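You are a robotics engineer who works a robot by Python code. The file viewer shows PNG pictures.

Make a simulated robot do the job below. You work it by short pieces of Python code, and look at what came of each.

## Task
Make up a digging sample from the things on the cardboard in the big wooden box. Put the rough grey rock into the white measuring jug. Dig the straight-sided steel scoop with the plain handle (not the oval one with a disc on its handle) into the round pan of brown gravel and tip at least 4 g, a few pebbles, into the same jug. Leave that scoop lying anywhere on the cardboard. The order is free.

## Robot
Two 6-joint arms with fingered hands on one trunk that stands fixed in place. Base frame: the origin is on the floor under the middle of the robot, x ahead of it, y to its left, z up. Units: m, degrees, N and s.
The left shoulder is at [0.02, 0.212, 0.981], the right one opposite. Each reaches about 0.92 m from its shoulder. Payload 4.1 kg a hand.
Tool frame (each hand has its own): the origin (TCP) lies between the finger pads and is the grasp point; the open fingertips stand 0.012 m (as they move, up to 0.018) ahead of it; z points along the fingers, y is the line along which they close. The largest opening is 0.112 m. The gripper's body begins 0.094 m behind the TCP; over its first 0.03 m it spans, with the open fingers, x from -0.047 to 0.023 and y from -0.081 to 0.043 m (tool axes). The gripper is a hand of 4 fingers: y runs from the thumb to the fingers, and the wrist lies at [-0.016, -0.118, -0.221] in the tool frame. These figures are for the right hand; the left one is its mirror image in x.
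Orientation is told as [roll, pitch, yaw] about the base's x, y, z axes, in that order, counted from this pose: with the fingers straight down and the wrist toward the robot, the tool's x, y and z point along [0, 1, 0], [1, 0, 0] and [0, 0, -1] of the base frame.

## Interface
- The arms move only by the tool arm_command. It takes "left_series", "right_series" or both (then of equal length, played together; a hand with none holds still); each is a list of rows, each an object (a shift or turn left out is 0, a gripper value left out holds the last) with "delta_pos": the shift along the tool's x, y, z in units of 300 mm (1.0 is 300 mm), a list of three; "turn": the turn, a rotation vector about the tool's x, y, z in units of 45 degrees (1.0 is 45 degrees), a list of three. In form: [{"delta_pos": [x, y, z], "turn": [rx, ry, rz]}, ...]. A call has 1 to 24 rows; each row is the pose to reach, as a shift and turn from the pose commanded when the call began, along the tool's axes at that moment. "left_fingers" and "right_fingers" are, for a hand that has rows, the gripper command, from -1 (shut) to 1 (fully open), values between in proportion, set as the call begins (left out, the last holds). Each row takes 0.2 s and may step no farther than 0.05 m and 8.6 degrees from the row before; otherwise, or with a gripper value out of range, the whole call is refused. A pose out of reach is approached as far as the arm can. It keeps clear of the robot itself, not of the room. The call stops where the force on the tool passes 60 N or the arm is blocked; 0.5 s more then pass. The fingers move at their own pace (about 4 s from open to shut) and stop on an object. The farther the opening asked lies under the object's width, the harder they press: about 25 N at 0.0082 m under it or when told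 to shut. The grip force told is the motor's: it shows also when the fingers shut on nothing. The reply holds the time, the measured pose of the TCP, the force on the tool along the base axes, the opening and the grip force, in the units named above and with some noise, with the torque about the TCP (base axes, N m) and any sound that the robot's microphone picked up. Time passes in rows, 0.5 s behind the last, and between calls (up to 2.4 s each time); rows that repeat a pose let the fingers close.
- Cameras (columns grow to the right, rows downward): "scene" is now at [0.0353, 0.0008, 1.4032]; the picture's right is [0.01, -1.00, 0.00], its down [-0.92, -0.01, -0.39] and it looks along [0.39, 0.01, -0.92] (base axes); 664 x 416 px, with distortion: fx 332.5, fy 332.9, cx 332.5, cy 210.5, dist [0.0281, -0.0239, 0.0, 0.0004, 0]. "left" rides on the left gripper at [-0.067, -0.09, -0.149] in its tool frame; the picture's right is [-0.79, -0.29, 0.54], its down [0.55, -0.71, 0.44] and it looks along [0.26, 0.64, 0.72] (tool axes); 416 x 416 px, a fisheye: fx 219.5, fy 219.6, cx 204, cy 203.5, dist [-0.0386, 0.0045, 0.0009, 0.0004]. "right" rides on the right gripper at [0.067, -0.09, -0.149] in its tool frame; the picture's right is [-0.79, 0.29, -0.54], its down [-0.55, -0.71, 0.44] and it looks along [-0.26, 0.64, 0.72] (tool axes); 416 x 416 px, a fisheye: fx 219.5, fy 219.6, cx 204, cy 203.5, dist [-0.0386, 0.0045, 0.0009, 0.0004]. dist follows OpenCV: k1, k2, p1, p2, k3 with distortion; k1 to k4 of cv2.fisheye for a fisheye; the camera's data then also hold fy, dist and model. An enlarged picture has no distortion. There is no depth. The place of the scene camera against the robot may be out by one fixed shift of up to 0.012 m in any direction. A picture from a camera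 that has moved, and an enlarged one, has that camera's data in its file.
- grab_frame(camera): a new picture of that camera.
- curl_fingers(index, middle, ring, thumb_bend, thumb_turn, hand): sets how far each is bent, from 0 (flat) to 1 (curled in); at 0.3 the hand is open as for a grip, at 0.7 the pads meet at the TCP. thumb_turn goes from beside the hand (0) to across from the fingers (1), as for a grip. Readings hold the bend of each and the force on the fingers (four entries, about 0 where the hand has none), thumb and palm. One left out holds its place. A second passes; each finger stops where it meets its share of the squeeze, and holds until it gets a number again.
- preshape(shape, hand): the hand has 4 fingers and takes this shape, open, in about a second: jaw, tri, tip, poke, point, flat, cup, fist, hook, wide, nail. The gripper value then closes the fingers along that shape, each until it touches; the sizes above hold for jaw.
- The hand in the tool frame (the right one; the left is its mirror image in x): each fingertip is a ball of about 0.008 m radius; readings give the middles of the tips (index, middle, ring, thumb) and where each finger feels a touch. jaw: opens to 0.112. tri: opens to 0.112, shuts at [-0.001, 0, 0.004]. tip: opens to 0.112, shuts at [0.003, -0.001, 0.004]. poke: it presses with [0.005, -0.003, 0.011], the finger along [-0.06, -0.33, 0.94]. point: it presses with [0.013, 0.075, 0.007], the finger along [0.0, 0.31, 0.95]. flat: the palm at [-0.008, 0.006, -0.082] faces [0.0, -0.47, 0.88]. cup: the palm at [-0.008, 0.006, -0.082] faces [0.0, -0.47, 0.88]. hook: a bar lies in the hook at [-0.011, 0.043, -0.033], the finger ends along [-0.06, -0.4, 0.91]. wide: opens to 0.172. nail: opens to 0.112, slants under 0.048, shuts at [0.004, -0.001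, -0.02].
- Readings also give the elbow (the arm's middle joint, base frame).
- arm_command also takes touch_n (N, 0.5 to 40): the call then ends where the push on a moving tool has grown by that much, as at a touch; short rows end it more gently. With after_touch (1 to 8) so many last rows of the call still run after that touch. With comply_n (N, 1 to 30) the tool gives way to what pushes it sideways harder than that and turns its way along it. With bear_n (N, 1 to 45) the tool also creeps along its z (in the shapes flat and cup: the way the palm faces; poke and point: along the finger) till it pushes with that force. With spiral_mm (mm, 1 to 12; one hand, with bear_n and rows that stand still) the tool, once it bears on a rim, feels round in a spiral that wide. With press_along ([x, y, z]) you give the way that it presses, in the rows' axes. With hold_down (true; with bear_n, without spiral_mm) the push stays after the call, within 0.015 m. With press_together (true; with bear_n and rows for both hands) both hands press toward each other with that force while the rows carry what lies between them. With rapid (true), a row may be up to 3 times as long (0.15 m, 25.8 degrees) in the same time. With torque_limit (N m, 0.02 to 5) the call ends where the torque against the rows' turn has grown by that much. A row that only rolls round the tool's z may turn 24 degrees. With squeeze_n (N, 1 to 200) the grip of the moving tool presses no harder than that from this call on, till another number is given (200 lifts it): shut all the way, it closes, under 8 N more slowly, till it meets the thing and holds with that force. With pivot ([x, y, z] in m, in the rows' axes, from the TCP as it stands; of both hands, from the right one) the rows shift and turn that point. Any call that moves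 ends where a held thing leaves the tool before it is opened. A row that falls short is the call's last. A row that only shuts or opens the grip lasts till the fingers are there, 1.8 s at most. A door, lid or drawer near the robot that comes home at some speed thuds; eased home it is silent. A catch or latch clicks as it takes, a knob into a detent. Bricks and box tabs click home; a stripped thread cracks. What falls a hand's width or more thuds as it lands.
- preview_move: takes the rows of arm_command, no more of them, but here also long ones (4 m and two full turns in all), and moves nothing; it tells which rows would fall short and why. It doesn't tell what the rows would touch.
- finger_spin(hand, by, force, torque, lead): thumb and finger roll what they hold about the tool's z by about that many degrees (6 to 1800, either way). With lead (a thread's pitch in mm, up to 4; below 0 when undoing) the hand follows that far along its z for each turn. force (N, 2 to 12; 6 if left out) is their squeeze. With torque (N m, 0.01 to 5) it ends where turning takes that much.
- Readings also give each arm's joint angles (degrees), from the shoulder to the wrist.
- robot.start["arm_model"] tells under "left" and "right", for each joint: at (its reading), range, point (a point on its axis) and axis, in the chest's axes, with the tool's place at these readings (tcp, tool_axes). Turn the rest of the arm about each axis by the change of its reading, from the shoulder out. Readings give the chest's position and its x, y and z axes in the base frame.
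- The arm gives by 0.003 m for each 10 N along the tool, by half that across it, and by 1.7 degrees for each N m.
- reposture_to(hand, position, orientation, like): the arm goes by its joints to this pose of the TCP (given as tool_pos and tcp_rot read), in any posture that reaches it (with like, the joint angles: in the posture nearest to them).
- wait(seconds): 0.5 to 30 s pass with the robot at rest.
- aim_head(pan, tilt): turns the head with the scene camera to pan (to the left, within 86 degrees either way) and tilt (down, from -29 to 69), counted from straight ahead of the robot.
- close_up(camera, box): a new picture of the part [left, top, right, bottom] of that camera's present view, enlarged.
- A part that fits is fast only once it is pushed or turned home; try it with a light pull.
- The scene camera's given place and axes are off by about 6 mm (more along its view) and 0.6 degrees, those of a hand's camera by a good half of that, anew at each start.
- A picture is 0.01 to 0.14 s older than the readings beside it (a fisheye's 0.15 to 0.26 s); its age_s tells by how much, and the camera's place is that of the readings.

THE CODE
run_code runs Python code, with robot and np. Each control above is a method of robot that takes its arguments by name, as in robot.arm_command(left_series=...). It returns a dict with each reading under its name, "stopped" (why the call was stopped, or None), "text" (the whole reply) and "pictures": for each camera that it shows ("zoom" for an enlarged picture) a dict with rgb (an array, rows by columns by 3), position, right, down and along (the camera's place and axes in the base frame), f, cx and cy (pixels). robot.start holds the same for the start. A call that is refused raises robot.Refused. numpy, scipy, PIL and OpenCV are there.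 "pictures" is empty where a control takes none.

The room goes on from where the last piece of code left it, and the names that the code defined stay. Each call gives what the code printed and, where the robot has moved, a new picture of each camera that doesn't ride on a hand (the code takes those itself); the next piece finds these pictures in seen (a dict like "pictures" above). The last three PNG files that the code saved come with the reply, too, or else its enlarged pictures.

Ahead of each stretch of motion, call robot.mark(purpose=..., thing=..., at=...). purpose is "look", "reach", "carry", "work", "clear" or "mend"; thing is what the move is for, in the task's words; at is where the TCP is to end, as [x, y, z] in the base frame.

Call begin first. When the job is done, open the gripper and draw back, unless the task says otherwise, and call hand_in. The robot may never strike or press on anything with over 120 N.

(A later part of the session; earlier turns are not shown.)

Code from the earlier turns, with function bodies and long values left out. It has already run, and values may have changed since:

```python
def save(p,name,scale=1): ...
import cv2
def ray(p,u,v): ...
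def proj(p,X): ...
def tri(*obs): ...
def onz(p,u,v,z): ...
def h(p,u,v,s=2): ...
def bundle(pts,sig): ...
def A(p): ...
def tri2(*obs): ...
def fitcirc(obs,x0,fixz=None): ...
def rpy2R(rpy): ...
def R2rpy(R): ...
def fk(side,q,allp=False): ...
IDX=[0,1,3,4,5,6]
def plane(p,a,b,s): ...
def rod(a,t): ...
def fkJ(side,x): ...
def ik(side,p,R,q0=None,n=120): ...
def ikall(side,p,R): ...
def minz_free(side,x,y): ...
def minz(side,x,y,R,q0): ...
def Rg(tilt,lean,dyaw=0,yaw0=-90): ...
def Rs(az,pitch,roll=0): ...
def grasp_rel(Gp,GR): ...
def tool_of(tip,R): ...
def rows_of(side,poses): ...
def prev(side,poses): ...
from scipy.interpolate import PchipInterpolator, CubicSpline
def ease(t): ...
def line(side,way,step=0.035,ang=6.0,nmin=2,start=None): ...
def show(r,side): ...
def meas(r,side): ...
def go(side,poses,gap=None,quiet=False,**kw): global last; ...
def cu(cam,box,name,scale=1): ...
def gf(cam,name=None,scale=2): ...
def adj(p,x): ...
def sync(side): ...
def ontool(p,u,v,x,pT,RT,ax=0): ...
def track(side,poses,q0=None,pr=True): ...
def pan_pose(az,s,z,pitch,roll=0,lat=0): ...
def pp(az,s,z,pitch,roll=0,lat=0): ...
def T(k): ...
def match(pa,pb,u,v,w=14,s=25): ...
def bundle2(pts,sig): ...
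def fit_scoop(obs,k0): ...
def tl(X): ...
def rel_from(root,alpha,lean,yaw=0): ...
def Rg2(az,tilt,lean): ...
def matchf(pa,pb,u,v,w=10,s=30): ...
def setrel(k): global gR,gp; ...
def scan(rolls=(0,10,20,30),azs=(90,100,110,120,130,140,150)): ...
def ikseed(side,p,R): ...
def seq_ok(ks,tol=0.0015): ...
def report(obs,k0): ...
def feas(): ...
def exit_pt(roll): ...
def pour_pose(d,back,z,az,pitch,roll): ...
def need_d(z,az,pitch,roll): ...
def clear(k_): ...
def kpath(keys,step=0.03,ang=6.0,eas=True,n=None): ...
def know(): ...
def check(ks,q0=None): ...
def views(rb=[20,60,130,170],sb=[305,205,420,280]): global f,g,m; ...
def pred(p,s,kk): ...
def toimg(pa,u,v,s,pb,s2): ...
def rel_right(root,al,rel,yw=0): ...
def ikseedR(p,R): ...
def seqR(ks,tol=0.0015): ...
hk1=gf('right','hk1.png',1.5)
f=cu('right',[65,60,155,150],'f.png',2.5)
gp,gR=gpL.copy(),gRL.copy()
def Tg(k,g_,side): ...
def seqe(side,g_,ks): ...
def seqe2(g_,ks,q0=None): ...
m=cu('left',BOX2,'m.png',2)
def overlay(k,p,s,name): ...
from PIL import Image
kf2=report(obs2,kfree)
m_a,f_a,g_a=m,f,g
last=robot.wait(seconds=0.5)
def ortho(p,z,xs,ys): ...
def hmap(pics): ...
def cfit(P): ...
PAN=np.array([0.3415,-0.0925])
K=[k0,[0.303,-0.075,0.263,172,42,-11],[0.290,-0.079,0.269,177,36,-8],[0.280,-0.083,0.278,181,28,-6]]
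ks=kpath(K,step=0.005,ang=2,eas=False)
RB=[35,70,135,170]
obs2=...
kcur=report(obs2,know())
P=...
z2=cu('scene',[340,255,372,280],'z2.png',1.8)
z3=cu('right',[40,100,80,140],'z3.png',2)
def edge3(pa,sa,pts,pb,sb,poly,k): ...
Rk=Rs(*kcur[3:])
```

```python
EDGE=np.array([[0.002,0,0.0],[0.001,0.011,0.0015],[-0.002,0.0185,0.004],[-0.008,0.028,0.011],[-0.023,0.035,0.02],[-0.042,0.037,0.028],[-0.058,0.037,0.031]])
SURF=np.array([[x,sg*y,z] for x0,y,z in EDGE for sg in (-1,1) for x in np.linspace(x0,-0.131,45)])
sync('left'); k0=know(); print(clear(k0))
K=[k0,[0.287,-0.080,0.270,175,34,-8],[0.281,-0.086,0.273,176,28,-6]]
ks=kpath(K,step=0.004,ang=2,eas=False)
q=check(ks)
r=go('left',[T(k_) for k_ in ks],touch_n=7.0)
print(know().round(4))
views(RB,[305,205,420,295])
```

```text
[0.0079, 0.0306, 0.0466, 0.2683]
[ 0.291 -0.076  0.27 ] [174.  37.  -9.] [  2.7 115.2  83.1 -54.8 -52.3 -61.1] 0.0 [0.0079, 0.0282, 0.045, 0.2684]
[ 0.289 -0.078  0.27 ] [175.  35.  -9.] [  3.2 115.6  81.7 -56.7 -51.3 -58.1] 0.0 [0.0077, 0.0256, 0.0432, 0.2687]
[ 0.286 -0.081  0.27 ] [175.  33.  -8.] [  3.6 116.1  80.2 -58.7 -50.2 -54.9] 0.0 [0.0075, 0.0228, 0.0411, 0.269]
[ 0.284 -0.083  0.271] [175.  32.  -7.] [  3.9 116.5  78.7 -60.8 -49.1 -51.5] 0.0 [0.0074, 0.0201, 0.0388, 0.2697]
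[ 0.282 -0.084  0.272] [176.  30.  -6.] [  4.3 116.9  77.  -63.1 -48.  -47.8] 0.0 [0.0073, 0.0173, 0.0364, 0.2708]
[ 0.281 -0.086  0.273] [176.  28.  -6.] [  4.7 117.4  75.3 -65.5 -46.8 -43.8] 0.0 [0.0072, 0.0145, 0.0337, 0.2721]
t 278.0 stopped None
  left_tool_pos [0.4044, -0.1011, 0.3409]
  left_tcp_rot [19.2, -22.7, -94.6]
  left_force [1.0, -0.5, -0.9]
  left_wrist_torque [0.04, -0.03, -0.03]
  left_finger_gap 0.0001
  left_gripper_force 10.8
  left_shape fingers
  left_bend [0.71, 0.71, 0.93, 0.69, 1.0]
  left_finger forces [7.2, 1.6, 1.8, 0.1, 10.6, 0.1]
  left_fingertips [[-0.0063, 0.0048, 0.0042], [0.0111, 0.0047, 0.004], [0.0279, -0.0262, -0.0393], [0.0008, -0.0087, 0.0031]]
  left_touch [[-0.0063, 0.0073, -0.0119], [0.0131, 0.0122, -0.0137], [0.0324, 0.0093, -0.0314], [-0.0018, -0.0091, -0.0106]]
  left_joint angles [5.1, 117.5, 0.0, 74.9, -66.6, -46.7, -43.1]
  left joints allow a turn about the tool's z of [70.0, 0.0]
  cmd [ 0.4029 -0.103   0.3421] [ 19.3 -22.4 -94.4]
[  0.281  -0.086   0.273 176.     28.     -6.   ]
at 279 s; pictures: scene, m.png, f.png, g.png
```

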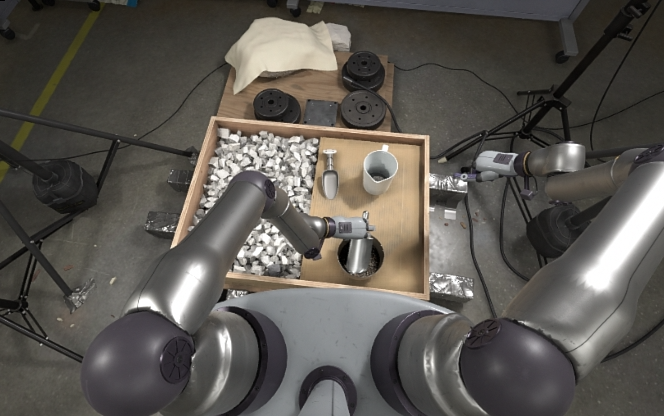

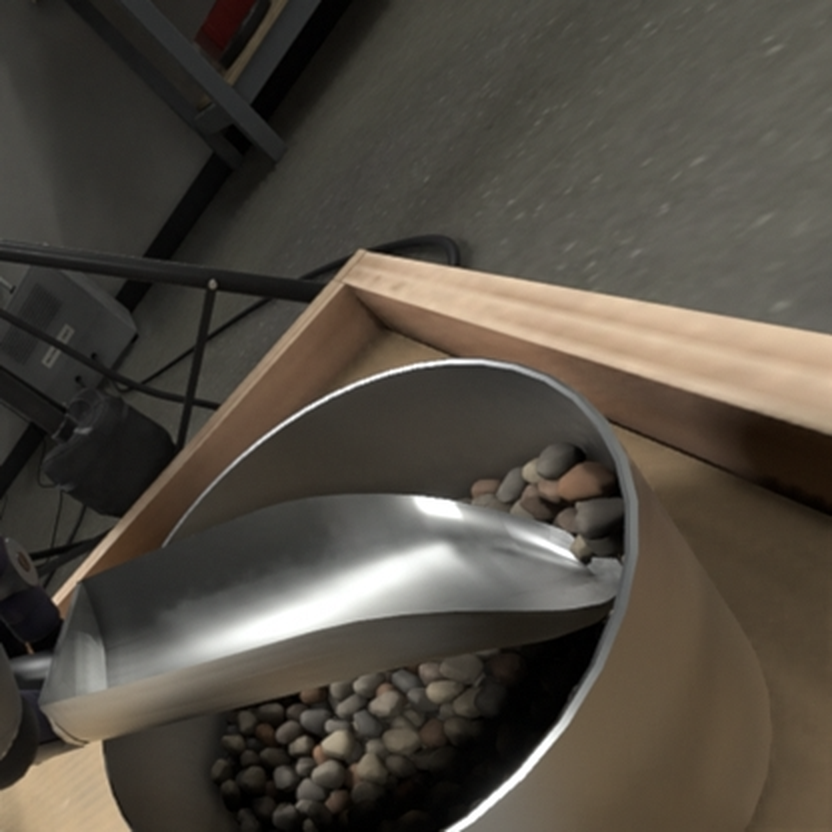

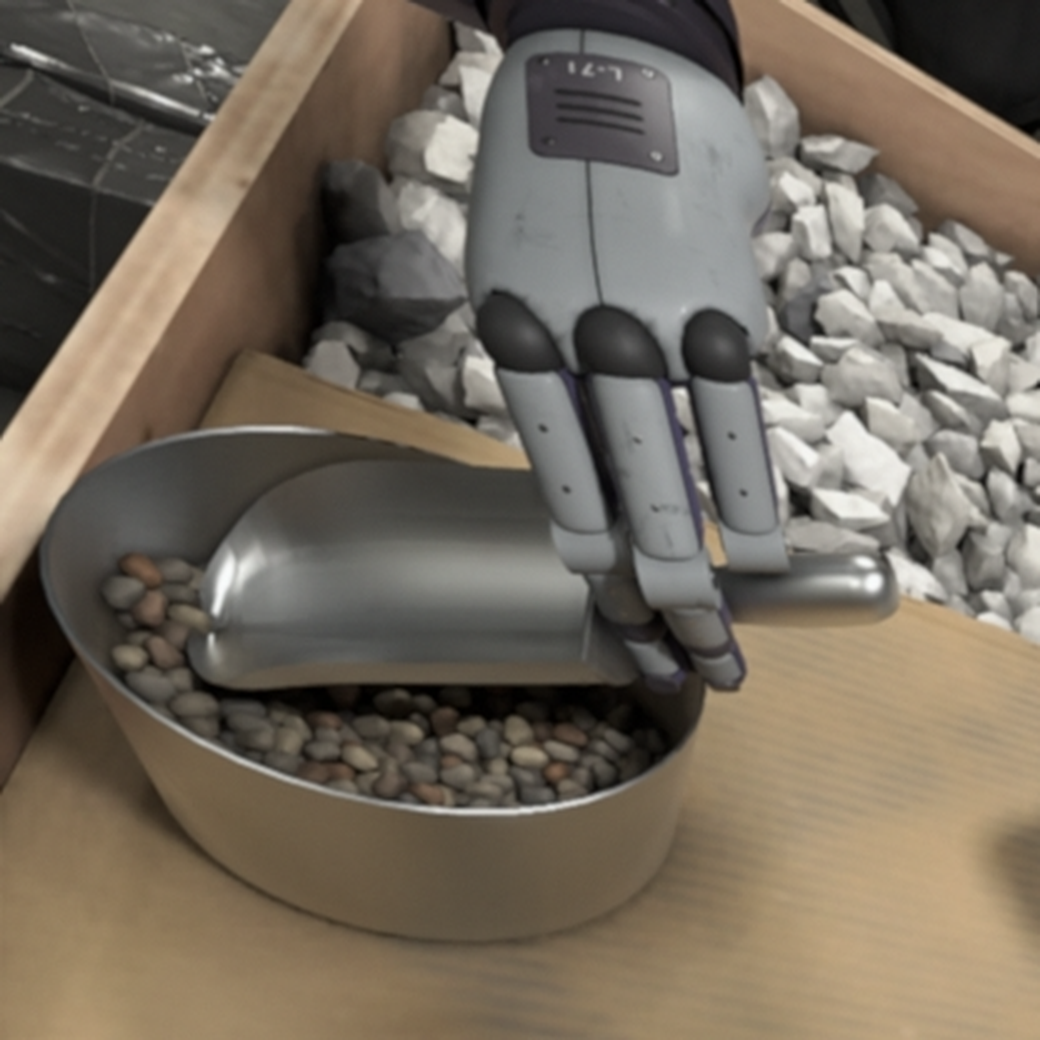

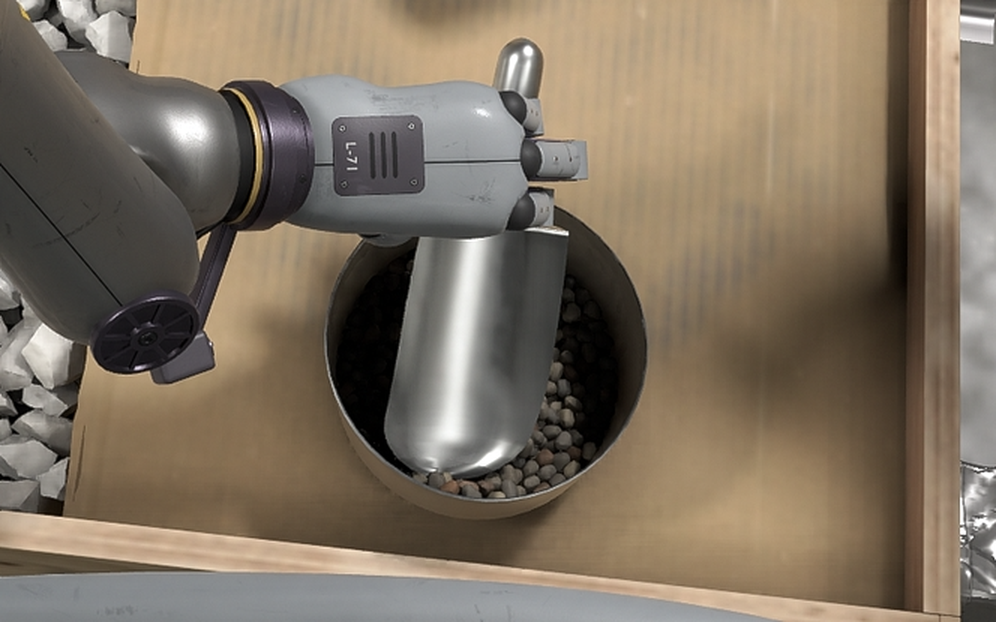

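```python
obs2=[('L',h(m,41,706)),('R',h(m,81,582)),('tip',h(m,590,562)),('tip',h(g,431,474,1.5)),('end',h(g,520,61,1.5)),('end',h(f,863,586,2.5)),('R',h(f,583,662,2.5)),('R',h(g,570,232,1.5))]
kcur=report(obs2,know())
P=[onz(A(g),*h(g,u,v,1.5)[1:],0.3185)[:2] for u,v in [(325,343),(342,407),(397,473),(487,500),(572,478),(627,419),(647,341),(633,277),(597,231)]]
print(cfit(P))
s0=robot.start['pictures']['scene']; print({k:v for k,v in s0.items() if k!='rgb'})
s0['cam']='s'
c=proj(A(s0),[0.3535,-0.095,0.3185])[0]; print(c)
u0,v0=int(c[0])-40,int(c[1])-35
im=cv2.resize(np.ascontiguousarray(s0['rgb'][v0:v0+70,u0:u0+80]).astype(np.uint8),None,fx=12,fy=12,interpolation=cv2.INTER_CUBIC)
for a in range(0,360,10):
    u,v=proj(A(s0),[0.3535+0.078*np.cos(np.radians(a)),-0.092+0.078*np.sin(np.radians(a)),0.3185])[0]; cv2.circle(im,(int((u-u0+.5)*12),int((v-v0+.5)*12)),2,(255,0,0),-1)
Image.fromarray(im).save('z1.png')
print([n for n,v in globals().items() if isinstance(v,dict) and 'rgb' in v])
```

```text
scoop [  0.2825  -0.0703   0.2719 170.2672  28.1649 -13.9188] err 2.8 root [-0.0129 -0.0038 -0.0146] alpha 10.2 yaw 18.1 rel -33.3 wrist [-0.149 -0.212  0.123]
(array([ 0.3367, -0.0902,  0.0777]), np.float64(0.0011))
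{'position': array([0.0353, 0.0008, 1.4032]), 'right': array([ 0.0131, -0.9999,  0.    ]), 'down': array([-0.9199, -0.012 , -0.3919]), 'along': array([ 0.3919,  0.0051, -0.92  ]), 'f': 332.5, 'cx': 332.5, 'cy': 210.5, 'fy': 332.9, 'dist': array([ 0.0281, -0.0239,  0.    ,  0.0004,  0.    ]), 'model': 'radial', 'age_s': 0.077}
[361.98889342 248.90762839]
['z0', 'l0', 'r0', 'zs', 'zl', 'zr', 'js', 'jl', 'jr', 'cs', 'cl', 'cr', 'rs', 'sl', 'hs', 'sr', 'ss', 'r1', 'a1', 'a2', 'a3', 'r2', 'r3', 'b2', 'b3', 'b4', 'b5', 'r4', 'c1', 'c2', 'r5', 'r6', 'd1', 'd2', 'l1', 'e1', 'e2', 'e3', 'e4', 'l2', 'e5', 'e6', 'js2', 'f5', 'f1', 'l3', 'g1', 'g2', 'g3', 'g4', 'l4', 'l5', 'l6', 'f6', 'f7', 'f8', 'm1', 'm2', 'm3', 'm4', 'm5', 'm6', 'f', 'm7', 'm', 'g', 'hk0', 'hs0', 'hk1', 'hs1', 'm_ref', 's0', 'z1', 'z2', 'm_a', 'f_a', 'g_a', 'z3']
at 279 s; pictures: z1.png
```

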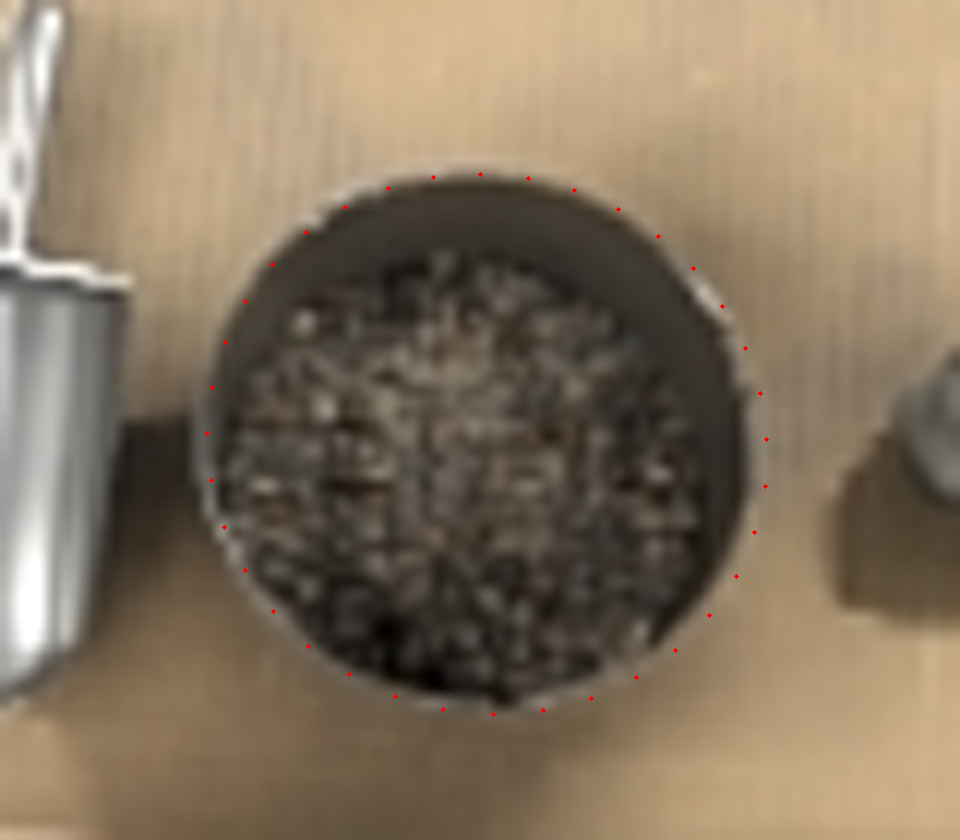

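```python
PAN=np.array([0.3357,-0.0908]); G=(gp.copy(),gR.copy())
def ppc(c,az,s,z,pitch,roll=0,lat=0):
    d=np.array([np.cos(np.radians(az)),np.sin(np.radians(az))]); n=np.array([-d[1],d[0]])
    return [*(np.array(c)+s*d+lat*n),z,az,pitch,roll]
PW=np.array([0.315,-0.089])
ST=[(PAN,-0.035,62,.262),(PAN,-0.01,60,.249),(PAN,0.02,56,.246),(PW,0.04,48,.246),(PW,0.06,36,.25),(PW,0.064,22,.275),(PW,0.064,5,.32)]
for roll in (-40,-33,-26,-20,-12):
    for az in (150,160,170,180,190):
        es,qs=seqe2(G,[ppc(c,az,s,z,pi,roll) for c,s,pi,z in ST]); print(roll,az,(es*1000).round(),qs[:,1],qs[:,5].max())
```

```text
-40 150 [13. 18. 16. 11.  2.  0.  0.] [118.  118.  118.  118.  118.  116.2 116.5] -11.3
-40 160 [19. 26. 24. 20.  8.  0.  0.] [118.  118.  118.  118.  118.  116.3 115. ] -12.1
-40 170 [26. 34. 33. 28. 15.  0.  0.] [118.  118.  118.  118.  118.  116.7 114.3] -14.3
-40 180 [33. 41. 42. 36. 21.  0.  0.] [118.  118.  118.  118.  118.  117.3 113.7] -17.4
-40 190 [39. 48. 48. 42. 27.  0.  0.] [118.  118.  118.  118.  118.  118.  113.2] -21.5
-33 150 [ 9. 14. 10.  6.  0.  0.  1.] [118.  118.  118.  118.  117.8 116.1 118. ] -19.5
-33 160 [14. 20. 18. 14.  4.  0.  0.] [118.  118.  118.  118.  118.  116.1 115.4] -17.9
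-33 170 [20. 28. 27. 23. 11.  0.  0.] [118.  118.  118.  118.  118.  116.4 114.1] -20.5
-33 180 [28. 36. 37. 32. 19.  0.  0.] [118.  118.  118.  118.  118.  117.  113.3] -24.7
-33 190 [35. 44. 46. 41. 26.  0.  0.] [118. 118. 118. 118. 118. 118. 113.] -29.9
-26 150 [ 7. 12.  8.  4.  0.  0.  9.] [118.  118.  118.  118.  118.  117.2 118. ] -25.7
-26 160 [10. 16. 14. 10.  3.  0.  0.] [118.  118.  118.  118.  118.  116.5 117.1] -24.2
-26 170 [15. 22. 22. 18.  9.  0.  0.] [118.  118.  118.  118.  118.  116.6 114.9] -25.9
-26 180 [22. 31. 32. 28. 17.  0.  0.] [118.  118.  118.  118.  118.  117.2 113.8] -30.4
-26 190 [31. 40. 42. 39. 26.  1.  0.] [118.  118.  118.  118.  118.  118.  113.5] -36.3
-20 150 [10. 14. 10.  6.  5.  5. 18.] [118. 118. 118. 118. 118. 118. 118.] -30.4
-20 160 [ 9. 15. 12.  9.  5.  0.  5.] [118.  118.  118.  118.  118.  117.8 118. ] -29.8
-20 170 [12. 19. 19. 16.  9.  0.  0.] [118.  118.  118.  118.  118.  117.4 116.4] -30.4
-20 180 [18. 27. 28. 25. 16.  0.  0.] [118.  118.  118.  118.  118.  117.7 114.9] -34.5
-20 190 [27. 36. 39. 36. 26.  4.  0.] [118.  118.  118.  118.  118.  118.  114.4] -40.7
-12 150 [17. 20. 17. 14. 17. 20. 31.] [118. 118. 118. 118. 118. 118. 118.] -36.1
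-12 160 [12. 17. 15. 12. 13. 12. 18.] [118. 118. 118. 118. 118. 118. 118.] -35.7
-12 170 [12. 18. 18. 16. 13.  7.  7.] [118. 118. 118. 118. 118. 118. 118.] -36.7
-12 180 [15. 23. 25. 23. 18.  6.  0.] [118.  118.  118.  118.  118.  118.  117.4] -39.7
-12 190 [22. 32. 35. 33. 26.  9.  0.] [118.  118.  118.  118.  118.  118.  116.5] -45.5
at 279 s; pictures: none, as the robot has not moved
```

```python
ST=[(PAN,-0.01,60,.252),(PAN,0.02,54,.25),(PW,0.04,46,.25),(PW,0.06,36,.252),(PW,0.066,22,.275),(PW,0.066,5,.32)]
def rng(v): return (v[0],v[-1]) if v else None
for side in ('right','left'):
  sg=-1 if side=='right' else 1
  for al,rl,yw in [(18,0,0),(10,0,12),(10,-15,14),(10,-33,18),(2,-15,14),(10,15,12),(20,-33,18),(20,-20,10)]:
    g_=rel_from([-0.013,-0.003,-0.013],al,rl,yw)
    dig={roll:rng([az for az in range(130,231,10) if seqe(side,g_,[ppc(c,az,s,z,pi,sg*roll) for c,s,pi,z in ST[:5]])[0].max()<0.001]) for roll in (-24,-12,0,12)}
    azs=range(40,161,10) if side=='right' else range(190,301,10)
    def okp(az,pi,roll):
        k_=pour_pose(0,0.01,0.40,az,pi,sg*roll); q,e=ikseed(side,*Tg(k_,g_,side)); return e<5e-4 and q[5]<-4
    pour={roll:[rng([az for az in azs if okp(az,pi,roll)]) for pi in (10,35,55)] for roll in (-15,0,15)}
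    print(side,al,rl,yw,dig,pour)
```

```text
right 18 0 0 {-24: (130, 230), -12: (130, 230), 0: (130, 220), 12: (130, 210)} {-15: [(40, 80), (40, 110), (80, 160)], 0: [(40, 100), (40, 140), (50, 160)], 15: [(40, 100), (40, 130), (40, 160)]}
right 10 0 12 {-24: (200, 230), -12: (180, 230), 0: (160, 230), 12: (150, 230)} {-15: [(40, 90), (50, 130), (100, 160)], 0: [(40, 100), (40, 160), (70, 160)], 15: [(40, 110), (40, 150), (60, 160)]}
right 10 -15 14 {-24: (180, 230), -12: (160, 230), 0: (150, 230), 12: (150, 200)} {-15: [(40, 100), (40, 160), (80, 160)], 0: [(40, 120), (40, 150), (60, 160)], 15: [(40, 110), (40, 130), (50, 150)]}
right 10 -33 18 {-24: (160, 230), -12: (150, 210), 0: (150, 190), 12: None} {-15: [(40, 120), (40, 150), (60, 160)], 0: [(40, 110), (40, 130), (50, 150)], 15: [(60, 100), (50, 120), (50, 130)]}
right 2 -15 14 {-24: (190, 230), -12: (180, 230), 0: (170, 210), 12: (160, 190)} {-15: [(40, 110), (50, 160), (90, 160)], 0: [(40, 120), (40, 150), (70, 160)], 15: [(40, 110), (50, 140), (70, 150)]}
right 10 15 12 {-24: (220, 230), -12: (200, 230), 0: (180, 230), 12: (170, 230)} {-15: [(40, 60), None, (130, 160)], 0: [(40, 90), (60, 130), (100, 160)], 15: [(40, 100), (40, 160), (80, 160)]}
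right 20 -33 18 {-24: (150, 230), -12: (140, 210), 0: (130, 180), 12: (140, 140)} {-15: [(40, 110), (40, 140), (50, 160)], 0: [(40, 110), (40, 130), (40, 150)], 15: [(50, 90), (40, 120), (40, 130)]}
right 20 -20 10 {-24: (150, 230), -12: (140, 220), 0: (130, 210), 12: (130, 180)} {-15: [(40, 110), (40, 140), (50, 160)], 0: [(40, 110), (40, 140), (40, 160)], 15: [(40, 100), (40, 130), (40, 150)]}
left 18 0 0 {-24: (130, 130), -12: (130, 160), 0: (150, 170), 12: (160, 180)} {-15: [(280, 300), None, None], 0: [(270, 300), None, None], 15: [(260, 300), (250, 280), (220, 240)]}
left 10 0 12 {-24: None, -12: None, 0: None, 12: None} {-15: [None, None, None], 0: [(280, 280), None, None], 15: [(270, 270), None, None]}
left 10 -15 14 {-24: None, -12: None, 0: None, 12: None} {-15: [None, None, None], 0: [(260, 280), None, None], 15: [None, None, None]}
left 10 -33 18 {-24: None, -12: None, 0: None, 12: None} {-15: [None, None, None], 0: [None, None, None], 15: [None, None, None]}
left 2 -15 14 {-24: None, -12: None, 0: None, 12: None} {-15: [None, None, None], 0: [None, None, None], 15: [None, None, None]}
left 10 15 12 {-24: None, -12: None, 0: None, 12: (130, 130)} {-15: [None, None, None], 0: [None, None, None], 15: [None, None, None]}
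left 20 -33 18 {-24: (150, 160), -12: None, 0: None, 12: None} {-15: [(260, 290), (240, 270), (210, 240)], 0: [None, (240, 270), (220, 250)], 15: [None, None, None]}
left 20 -20 10 {-24: (140, 160), -12: (150, 170), 0: (180, 180), 12: None} {-15: [(260, 300), (260, 260), None], 0: [(260, 290), (240, 280), (210, 250)], 15: [None, (240, 270), (220, 250)]}
at 279 s; pictures: none, as the robot has not moved
```

```python
rf=gf('right','rf.png')
z1=cu('scene',[455,130,545,200],'z1.png',2)
save(hk1,'z2.png',2)
```

```text
at 282 s; pictures: rf.png, z1.png, z2.png
```

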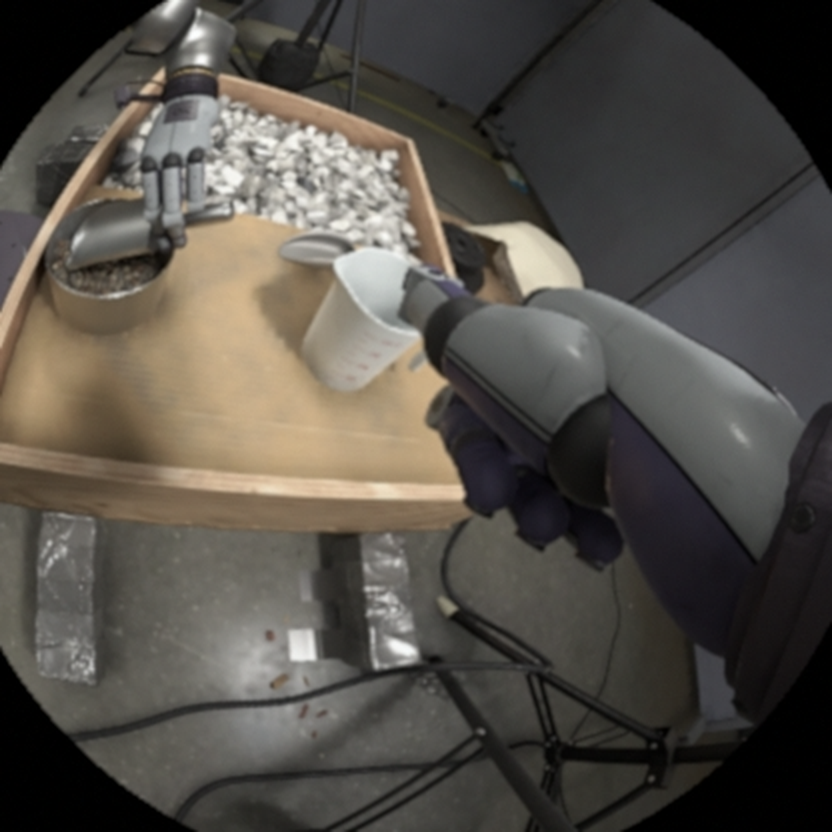

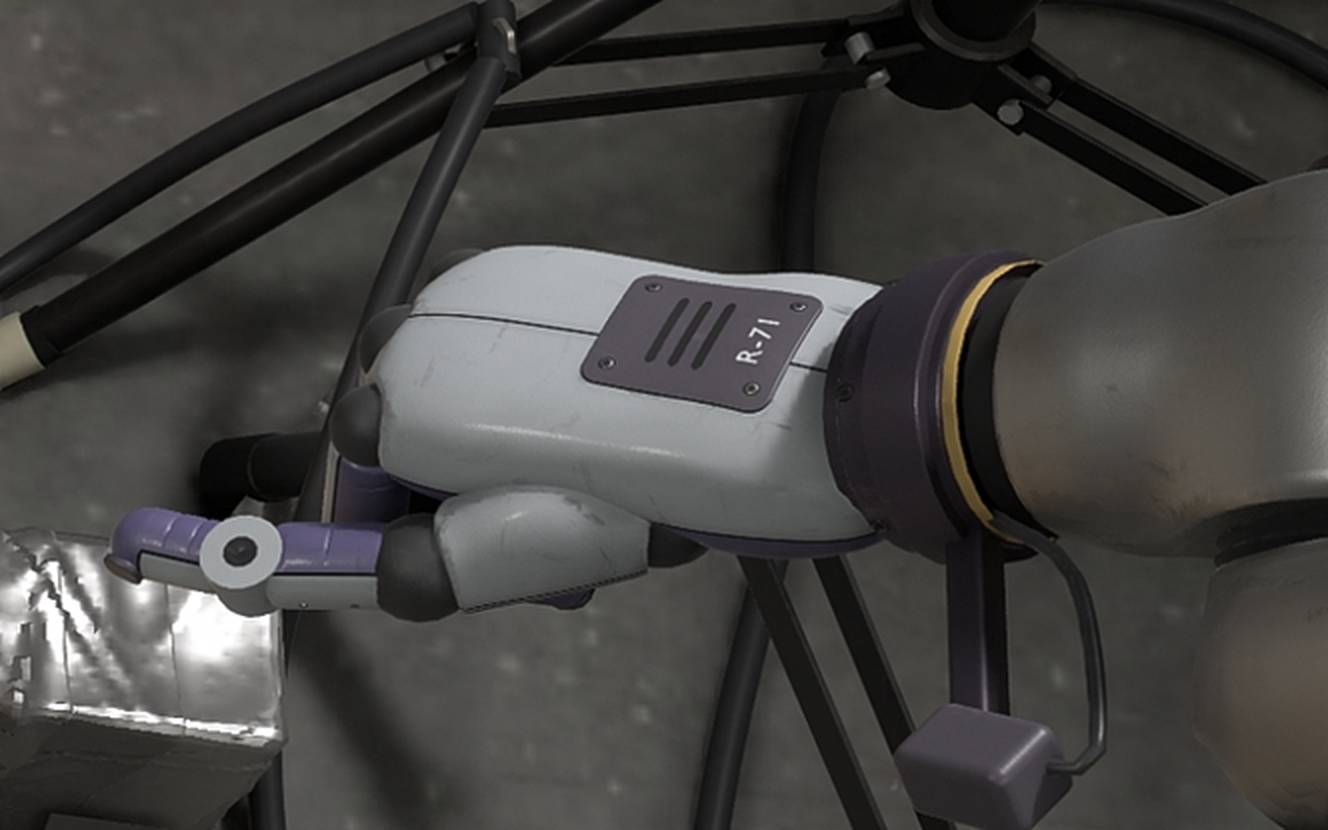

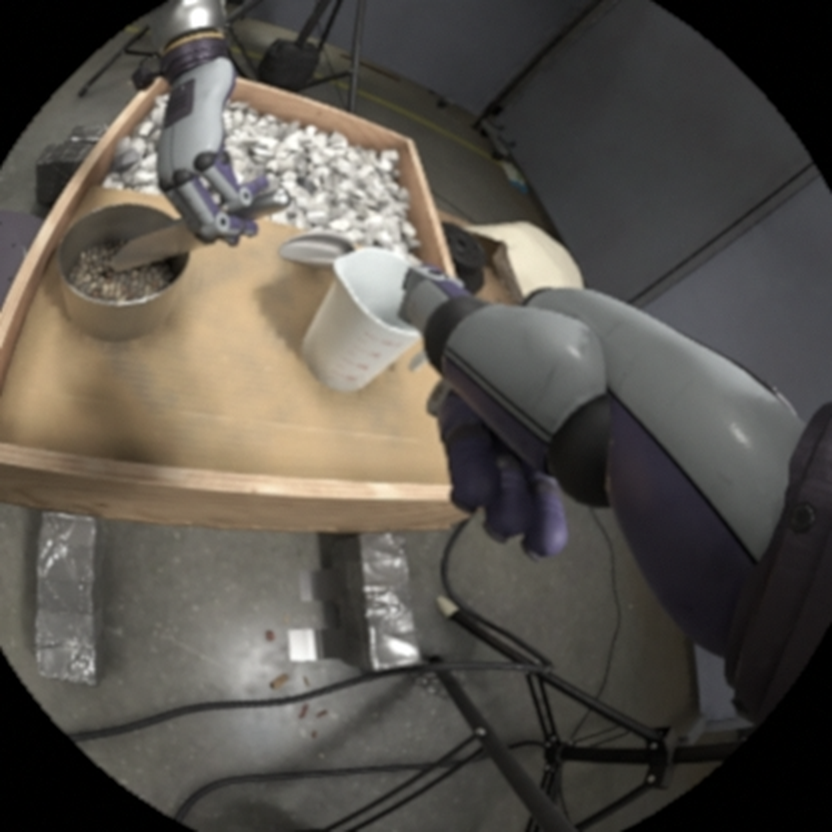

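```python
sync('left'); k0=know()
for az in (170,178,186):
  for roll in (-20,-14,-8,-2):
    k1=pp(az,0.021,0.265,30.5,roll)
    q,e=ik('left',*T(k1),last['left_joint angles']); 
    o=[]
    for rl in (-10,0,10):
        q2,e2=ikseed('right',*Tg(k1,rel_from([-0.02,-0.001,-0.004],17,rl,6),'right')); o.append((rl,e2,q2[1],q2[5]))
    print(az,roll,q[IDX],e,clear(k1),o)
```

```text
170 -20 [ -2.3 118.   71.  -54.9 -44.2 -46.1] 0.0021 [0.0006, 0.0198, 0.0198, 0.2625] [(-10, 0.0, np.float64(109.1), np.float64(-49.3)), (0, 0.0, np.float64(103.7), np.float64(-41.4)), (10, 0.0, np.float64(101.2), np.float64(-40.0))]
170 -14 [  2.2 118.   69.6 -66.8 -45.1 -39.9] 0.0092 [0.0022, 0.02, 0.0201, 0.2635] [(-10, 0.0, np.float64(105.4), np.float64(-43.5)), (0, 0.0, np.float64(102.0), np.float64(-40.2)), (10, 0.0, np.float64(100.8), np.float64(-40.5))]
170 -8 [  5.8 118.   68.2 -76.7 -46.5 -34.3] 0.0187 [0.0035, 0.0203, 0.0203, 0.264] [(-10, 0.0, np.float64(103.1), np.float64(-40.9)), (0, 0.0, np.float64(101.1), np.float64(-40.3)), (10, 0.0, np.float64(100.8), np.float64(-40.9))]
170 -2 [  8.6 118.   66.8 -84.7 -48.3 -29.6] 0.0298 [0.0039, 0.0206, 0.0204, 0.264] [(-10, 0.0, np.float64(101.7), np.float64(-40.3)), (0, 0.0, np.float64(100.9), np.float64(-40.8)), (10, 0.0, np.float64(101.3), np.float64(-40.8))]
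178 -20 [ -3.3 118.   73.9 -43.5 -49.  -50.6] 0.0009 [0.0006, 0.0198, 0.0198, 0.2625] [(-10, 0.0, np.float64(112.1), np.float64(-52.7)), (0, 0.0, np.float64(105.0), np.float64(-39.4)), (10, 0.0, np.float64(101.6), np.float64(-35.4))]
178 -14 [  1.8 118.   72.8 -55.3 -49.5 -45.5] 0.0063 [0.0022, 0.02, 0.0201, 0.2635] [(-10, 0.0, np.float64(107.2), np.float64(-43.4)), (0, 0.0, np.float64(102.6), np.float64(-36.2)), (10, 0.0, np.float64(100.8), np.float64(-35.4))]
178 -8 [  6.  118.   71.4 -65.9 -50.1 -40.4] 0.014 [0.0035, 0.0203, 0.0203, 0.264] [(-10, 0.0, np.float64(104.0), np.float64(-38.0)), (0, 0.0, np.float64(101.3), np.float64(-35.5)), (10, 0.0, np.float64(100.7), np.float64(-36.0))]
178 -2 [  9.4 118.   69.9 -75.  -51.2 -35.6] 0.0238 [0.0039, 0.0206, 0.0204, 0.264] [(-10, 0.0, np.float64(102.1), np.float64(-35.9)), (0, 0.0, np.float64(100.8), np.float64(-35.8)), (10, 0.0, np.float64(101.2), np.float64(-36.5))]
186 -20 [ -4.7 118.   76.6 -33.3 -54.3 -53. ] 0.0019 [0.0006, 0.0198, 0.0198, 0.2625] [(-10, 0.0, np.float64(117.0), np.float64(-60.0)), (0, 0.0, np.float64(107.1), np.float64(-40.4)), (10, 0.0, np.float64(102.3), np.float64(-31.9))]
186 -14 [  0.8 118.   76.  -44.7 -54.7 -49.6] 0.0059 [0.0022, 0.02, 0.0201, 0.2635] [(-10, 0.0, np.float64(110.0), np.float64(-46.6)), (0, 0.0, np.float64(103.7), np.float64(-34.0)), (10, 0.0, np.float64(101.1), np.float64(-31.0))]
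186 -8 [  5.7 118.   74.9 -55.5 -54.8 -45.6] 0.012 [0.0035, 0.0203, 0.0203, 0.264] [(-10, 0.0, np.float64(105.7), np.float64(-37.6)), (0, 0.0, np.float64(101.8), np.float64(-31.5)), (10, 0.0, np.float64(100.8), np.float64(-31.5))]
186 -2 [  9.7 118.   73.5 -65.2 -55.2 -41.4] 0.0203 [0.0039, 0.0206, 0.0204, 0.264] [(-10, 0.0, np.float64(103.0), np.float64(-32.8)), (0, 0.0, np.float64(101.0), np.float64(-31.3)), (10, 0.0, np.float64(101.2), np.float64(-32.3))]
at 282 s; pictures: none, as the robot has not moved
```

```python
k1=pp(176,0.022,0.265,32,-21)
kA=pp(173,0.038,0.274,30,-18,lat=-0.006)
ks=kpath([k0,kA,k1],step=0.008,ang=3)
check(ks)
robot.mark(purpose='mend',thing='straight-sided steel scoop',at=[float(v) for v in T(k1)[0]])
r=go('left',[T(k_) for k_ in ks])
views(RB,[305,205,420,295])
```

```text
[ 0.288 -0.073  0.273] [171.  29. -15.] [  3.5 117.   75.7 -62.3 -47.  -45.3] 0.0 [0.0126, 0.0111, 0.029, 0.2715]
[ 0.295 -0.078  0.274] [172.  30. -17.] [  1.  116.5  76.6 -55.8 -47.8 -48.3] 0.0 [0.0182, 0.0146, 0.0281, 0.2719]
[ 0.303 -0.083  0.273] [174.  31. -19.] [ -1.5 116.5  76.9 -49.7 -48.8 -50.8] 0.0 [0.0145, 0.0178, 0.0273, 0.2709]
[ 0.309 -0.087  0.269] [175.  31. -20.] [ -3.2 117.1  75.9 -45.3 -49.4 -52.3] 0.0 [0.0083, 0.0189, 0.0244, 0.2665]
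[ 0.314 -0.089  0.265] [176.  32. -21.] [ -4.1 117.9  74.8 -42.7 -49.7 -53.1] 0.0 [0.0034, 0.0195, 0.0217, 0.2623]
t 283.4 stopped None
  left_tool_pos [0.4328, -0.1101, 0.3424]
  left_tcp_rot [24.0, -16.9, -86.8]
  left_force [-0.9, -0.1, -0.7]
  left_wrist_torque [0.03, -0.04, 0.02]
  left_finger_gap 0.0004
  left_gripper_force 10.0
  left_shape fingers
  left_bend [0.71, 0.71, 0.91, 0.69, 1.0]
  left_finger forces [8.6, 0.2, 1.2, 0.1, 8.9, 0.0]
  left_fingertips [[-0.0063, 0.0048, 0.0042], [0.0115, 0.0059, 0.0031], [0.0273, -0.0247, -0.0382], [-0.0003, -0.0089, 0.0034]]
  left_touch [[-0.0062, 0.0071, -0.0118], None, [0.0321, 0.0084, -0.0297], [-0.0016, -0.0087, -0.0111]]
  left_joint angles [-4.6, 117.7, 0.0, 75.4, -41.9, -50.0, -53.4]
  left joints allow a turn about the tool's z of [50.0, 0.0]
  cmd [ 0.4338 -0.1076  0.3412] [ 23.9 -17.  -86.9]
at 284 s; pictures: scene, m.png, f.png, g.png
```

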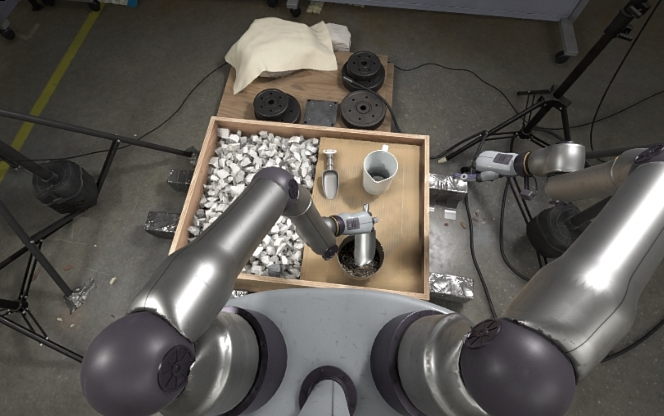

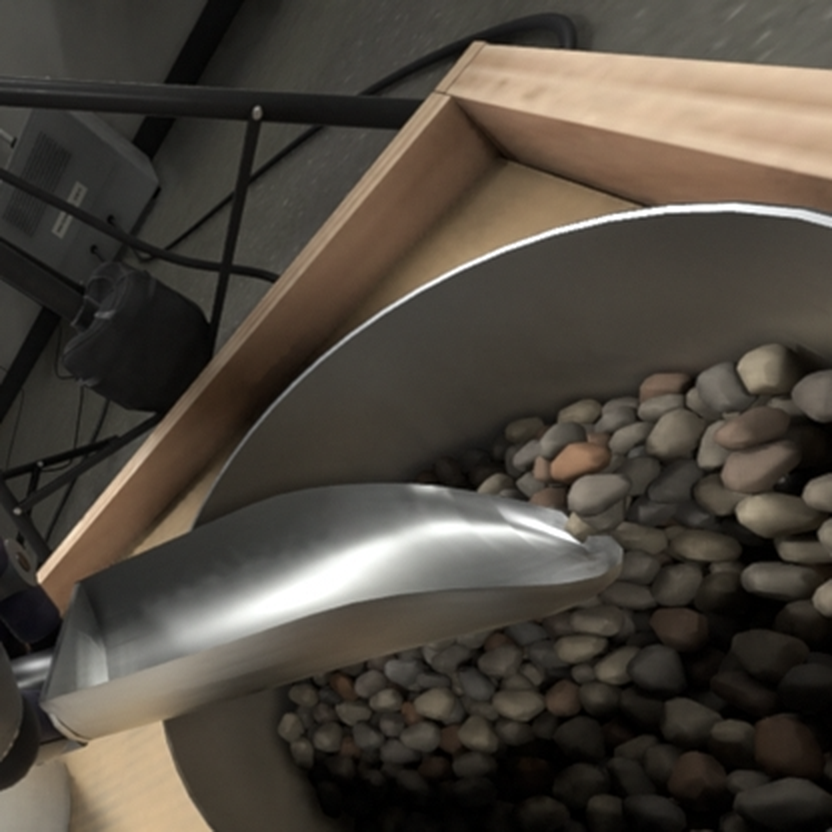

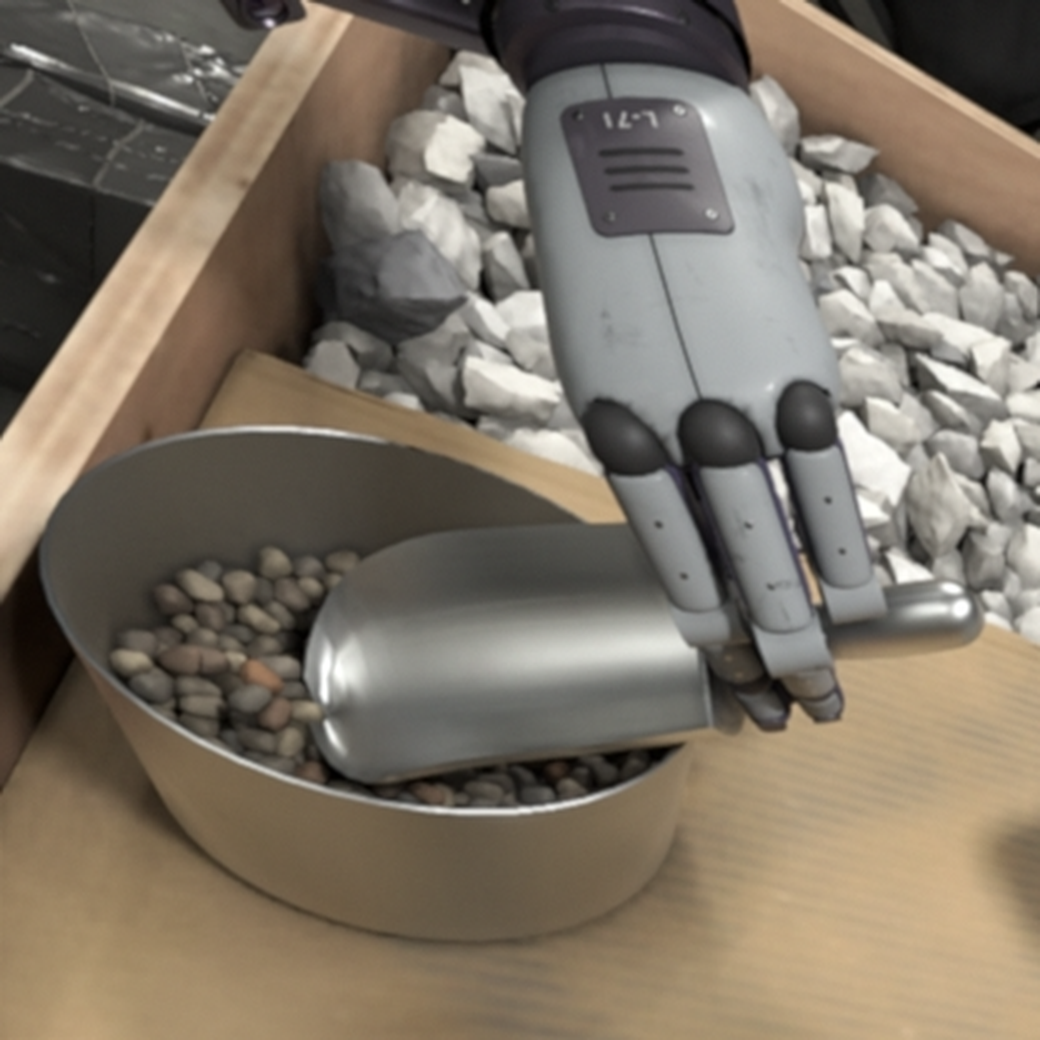

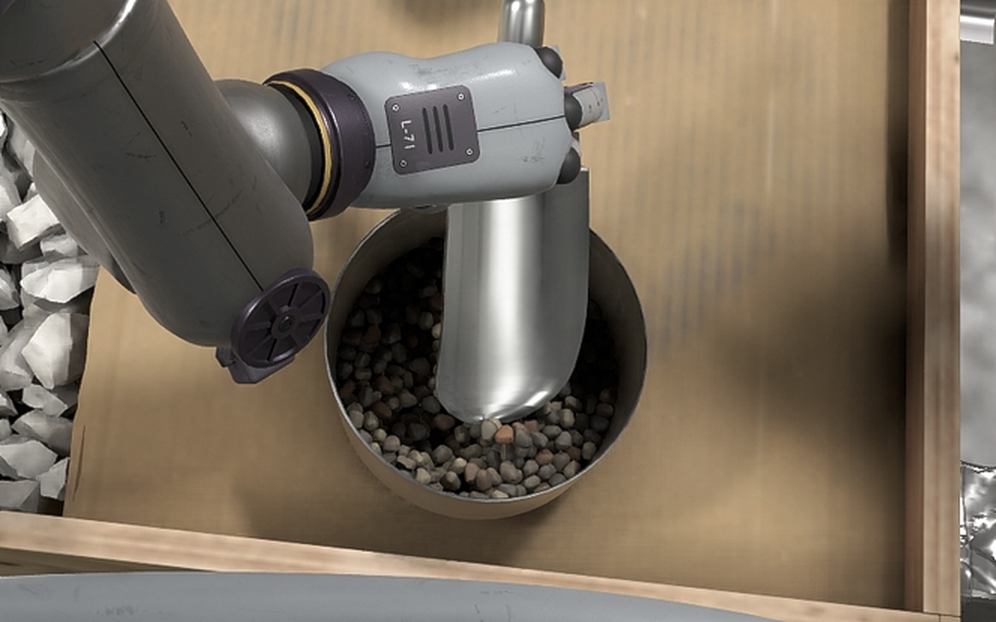

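```python
obs2=[('L',h(m,41,706)),('R',h(m,78,584)),('tip',h(m,587,540)),('tip',h(g,484,421,1.5)),('end',h(f,948,612,2.5)),('R',h(f,711,728,2.5)),('R',h(g,589,169,1.5))]
kcur=report(obs2,know()); print(clear(kcur))
Rk=Rs(*kcur[3:])
for a_,b_,c_ in [((262,674),(580,460),(505,434)),((249,698),(598,494),None),((275,712),(548,500),None),((307,711),(580,528),None)]:
    X,e=tri2(h(f,*a_,2.5),h(m,*b_)); print(X,e,(Rk.T@(X-kcur[:3])).round(4))
z1=cu('left',[325,140,380,195],'z1.png',2)
z2=cu('scene',[347,252,375,274],'z2.png',1.8)
z3=cu('right',[44,108,80,144],'z3.png',2)
```

```text
scoop [  0.3119  -0.0928   0.2683 178.0671  30.2749 -19.5456] err 1.2 root [-0.011  -0.0069 -0.0138] alpha 8.9 yaw 16.0 rel -32.7 wrist [-0.147 -0.208  0.129]
[0.0037, 0.02, 0.0221, 0.2659]
[ 0.298  -0.1024  0.2896] [0.0009, 0.0009] [0.001  0.0011 0.0271]
[ 0.2971 -0.1023  0.2777] [0.0046, 0.0046] [0.0078 0.0043 0.0178]
[ 0.3039 -0.1075  0.2796] [0.0047, 0.0047] [0.0008 0.0096 0.0177]
[ 0.307  -0.0995  0.274 ] [0.002, 0.002] [0.0012 0.0041 0.0091]
at 288 s; pictures: z1.png, z2.png, z3.png
```

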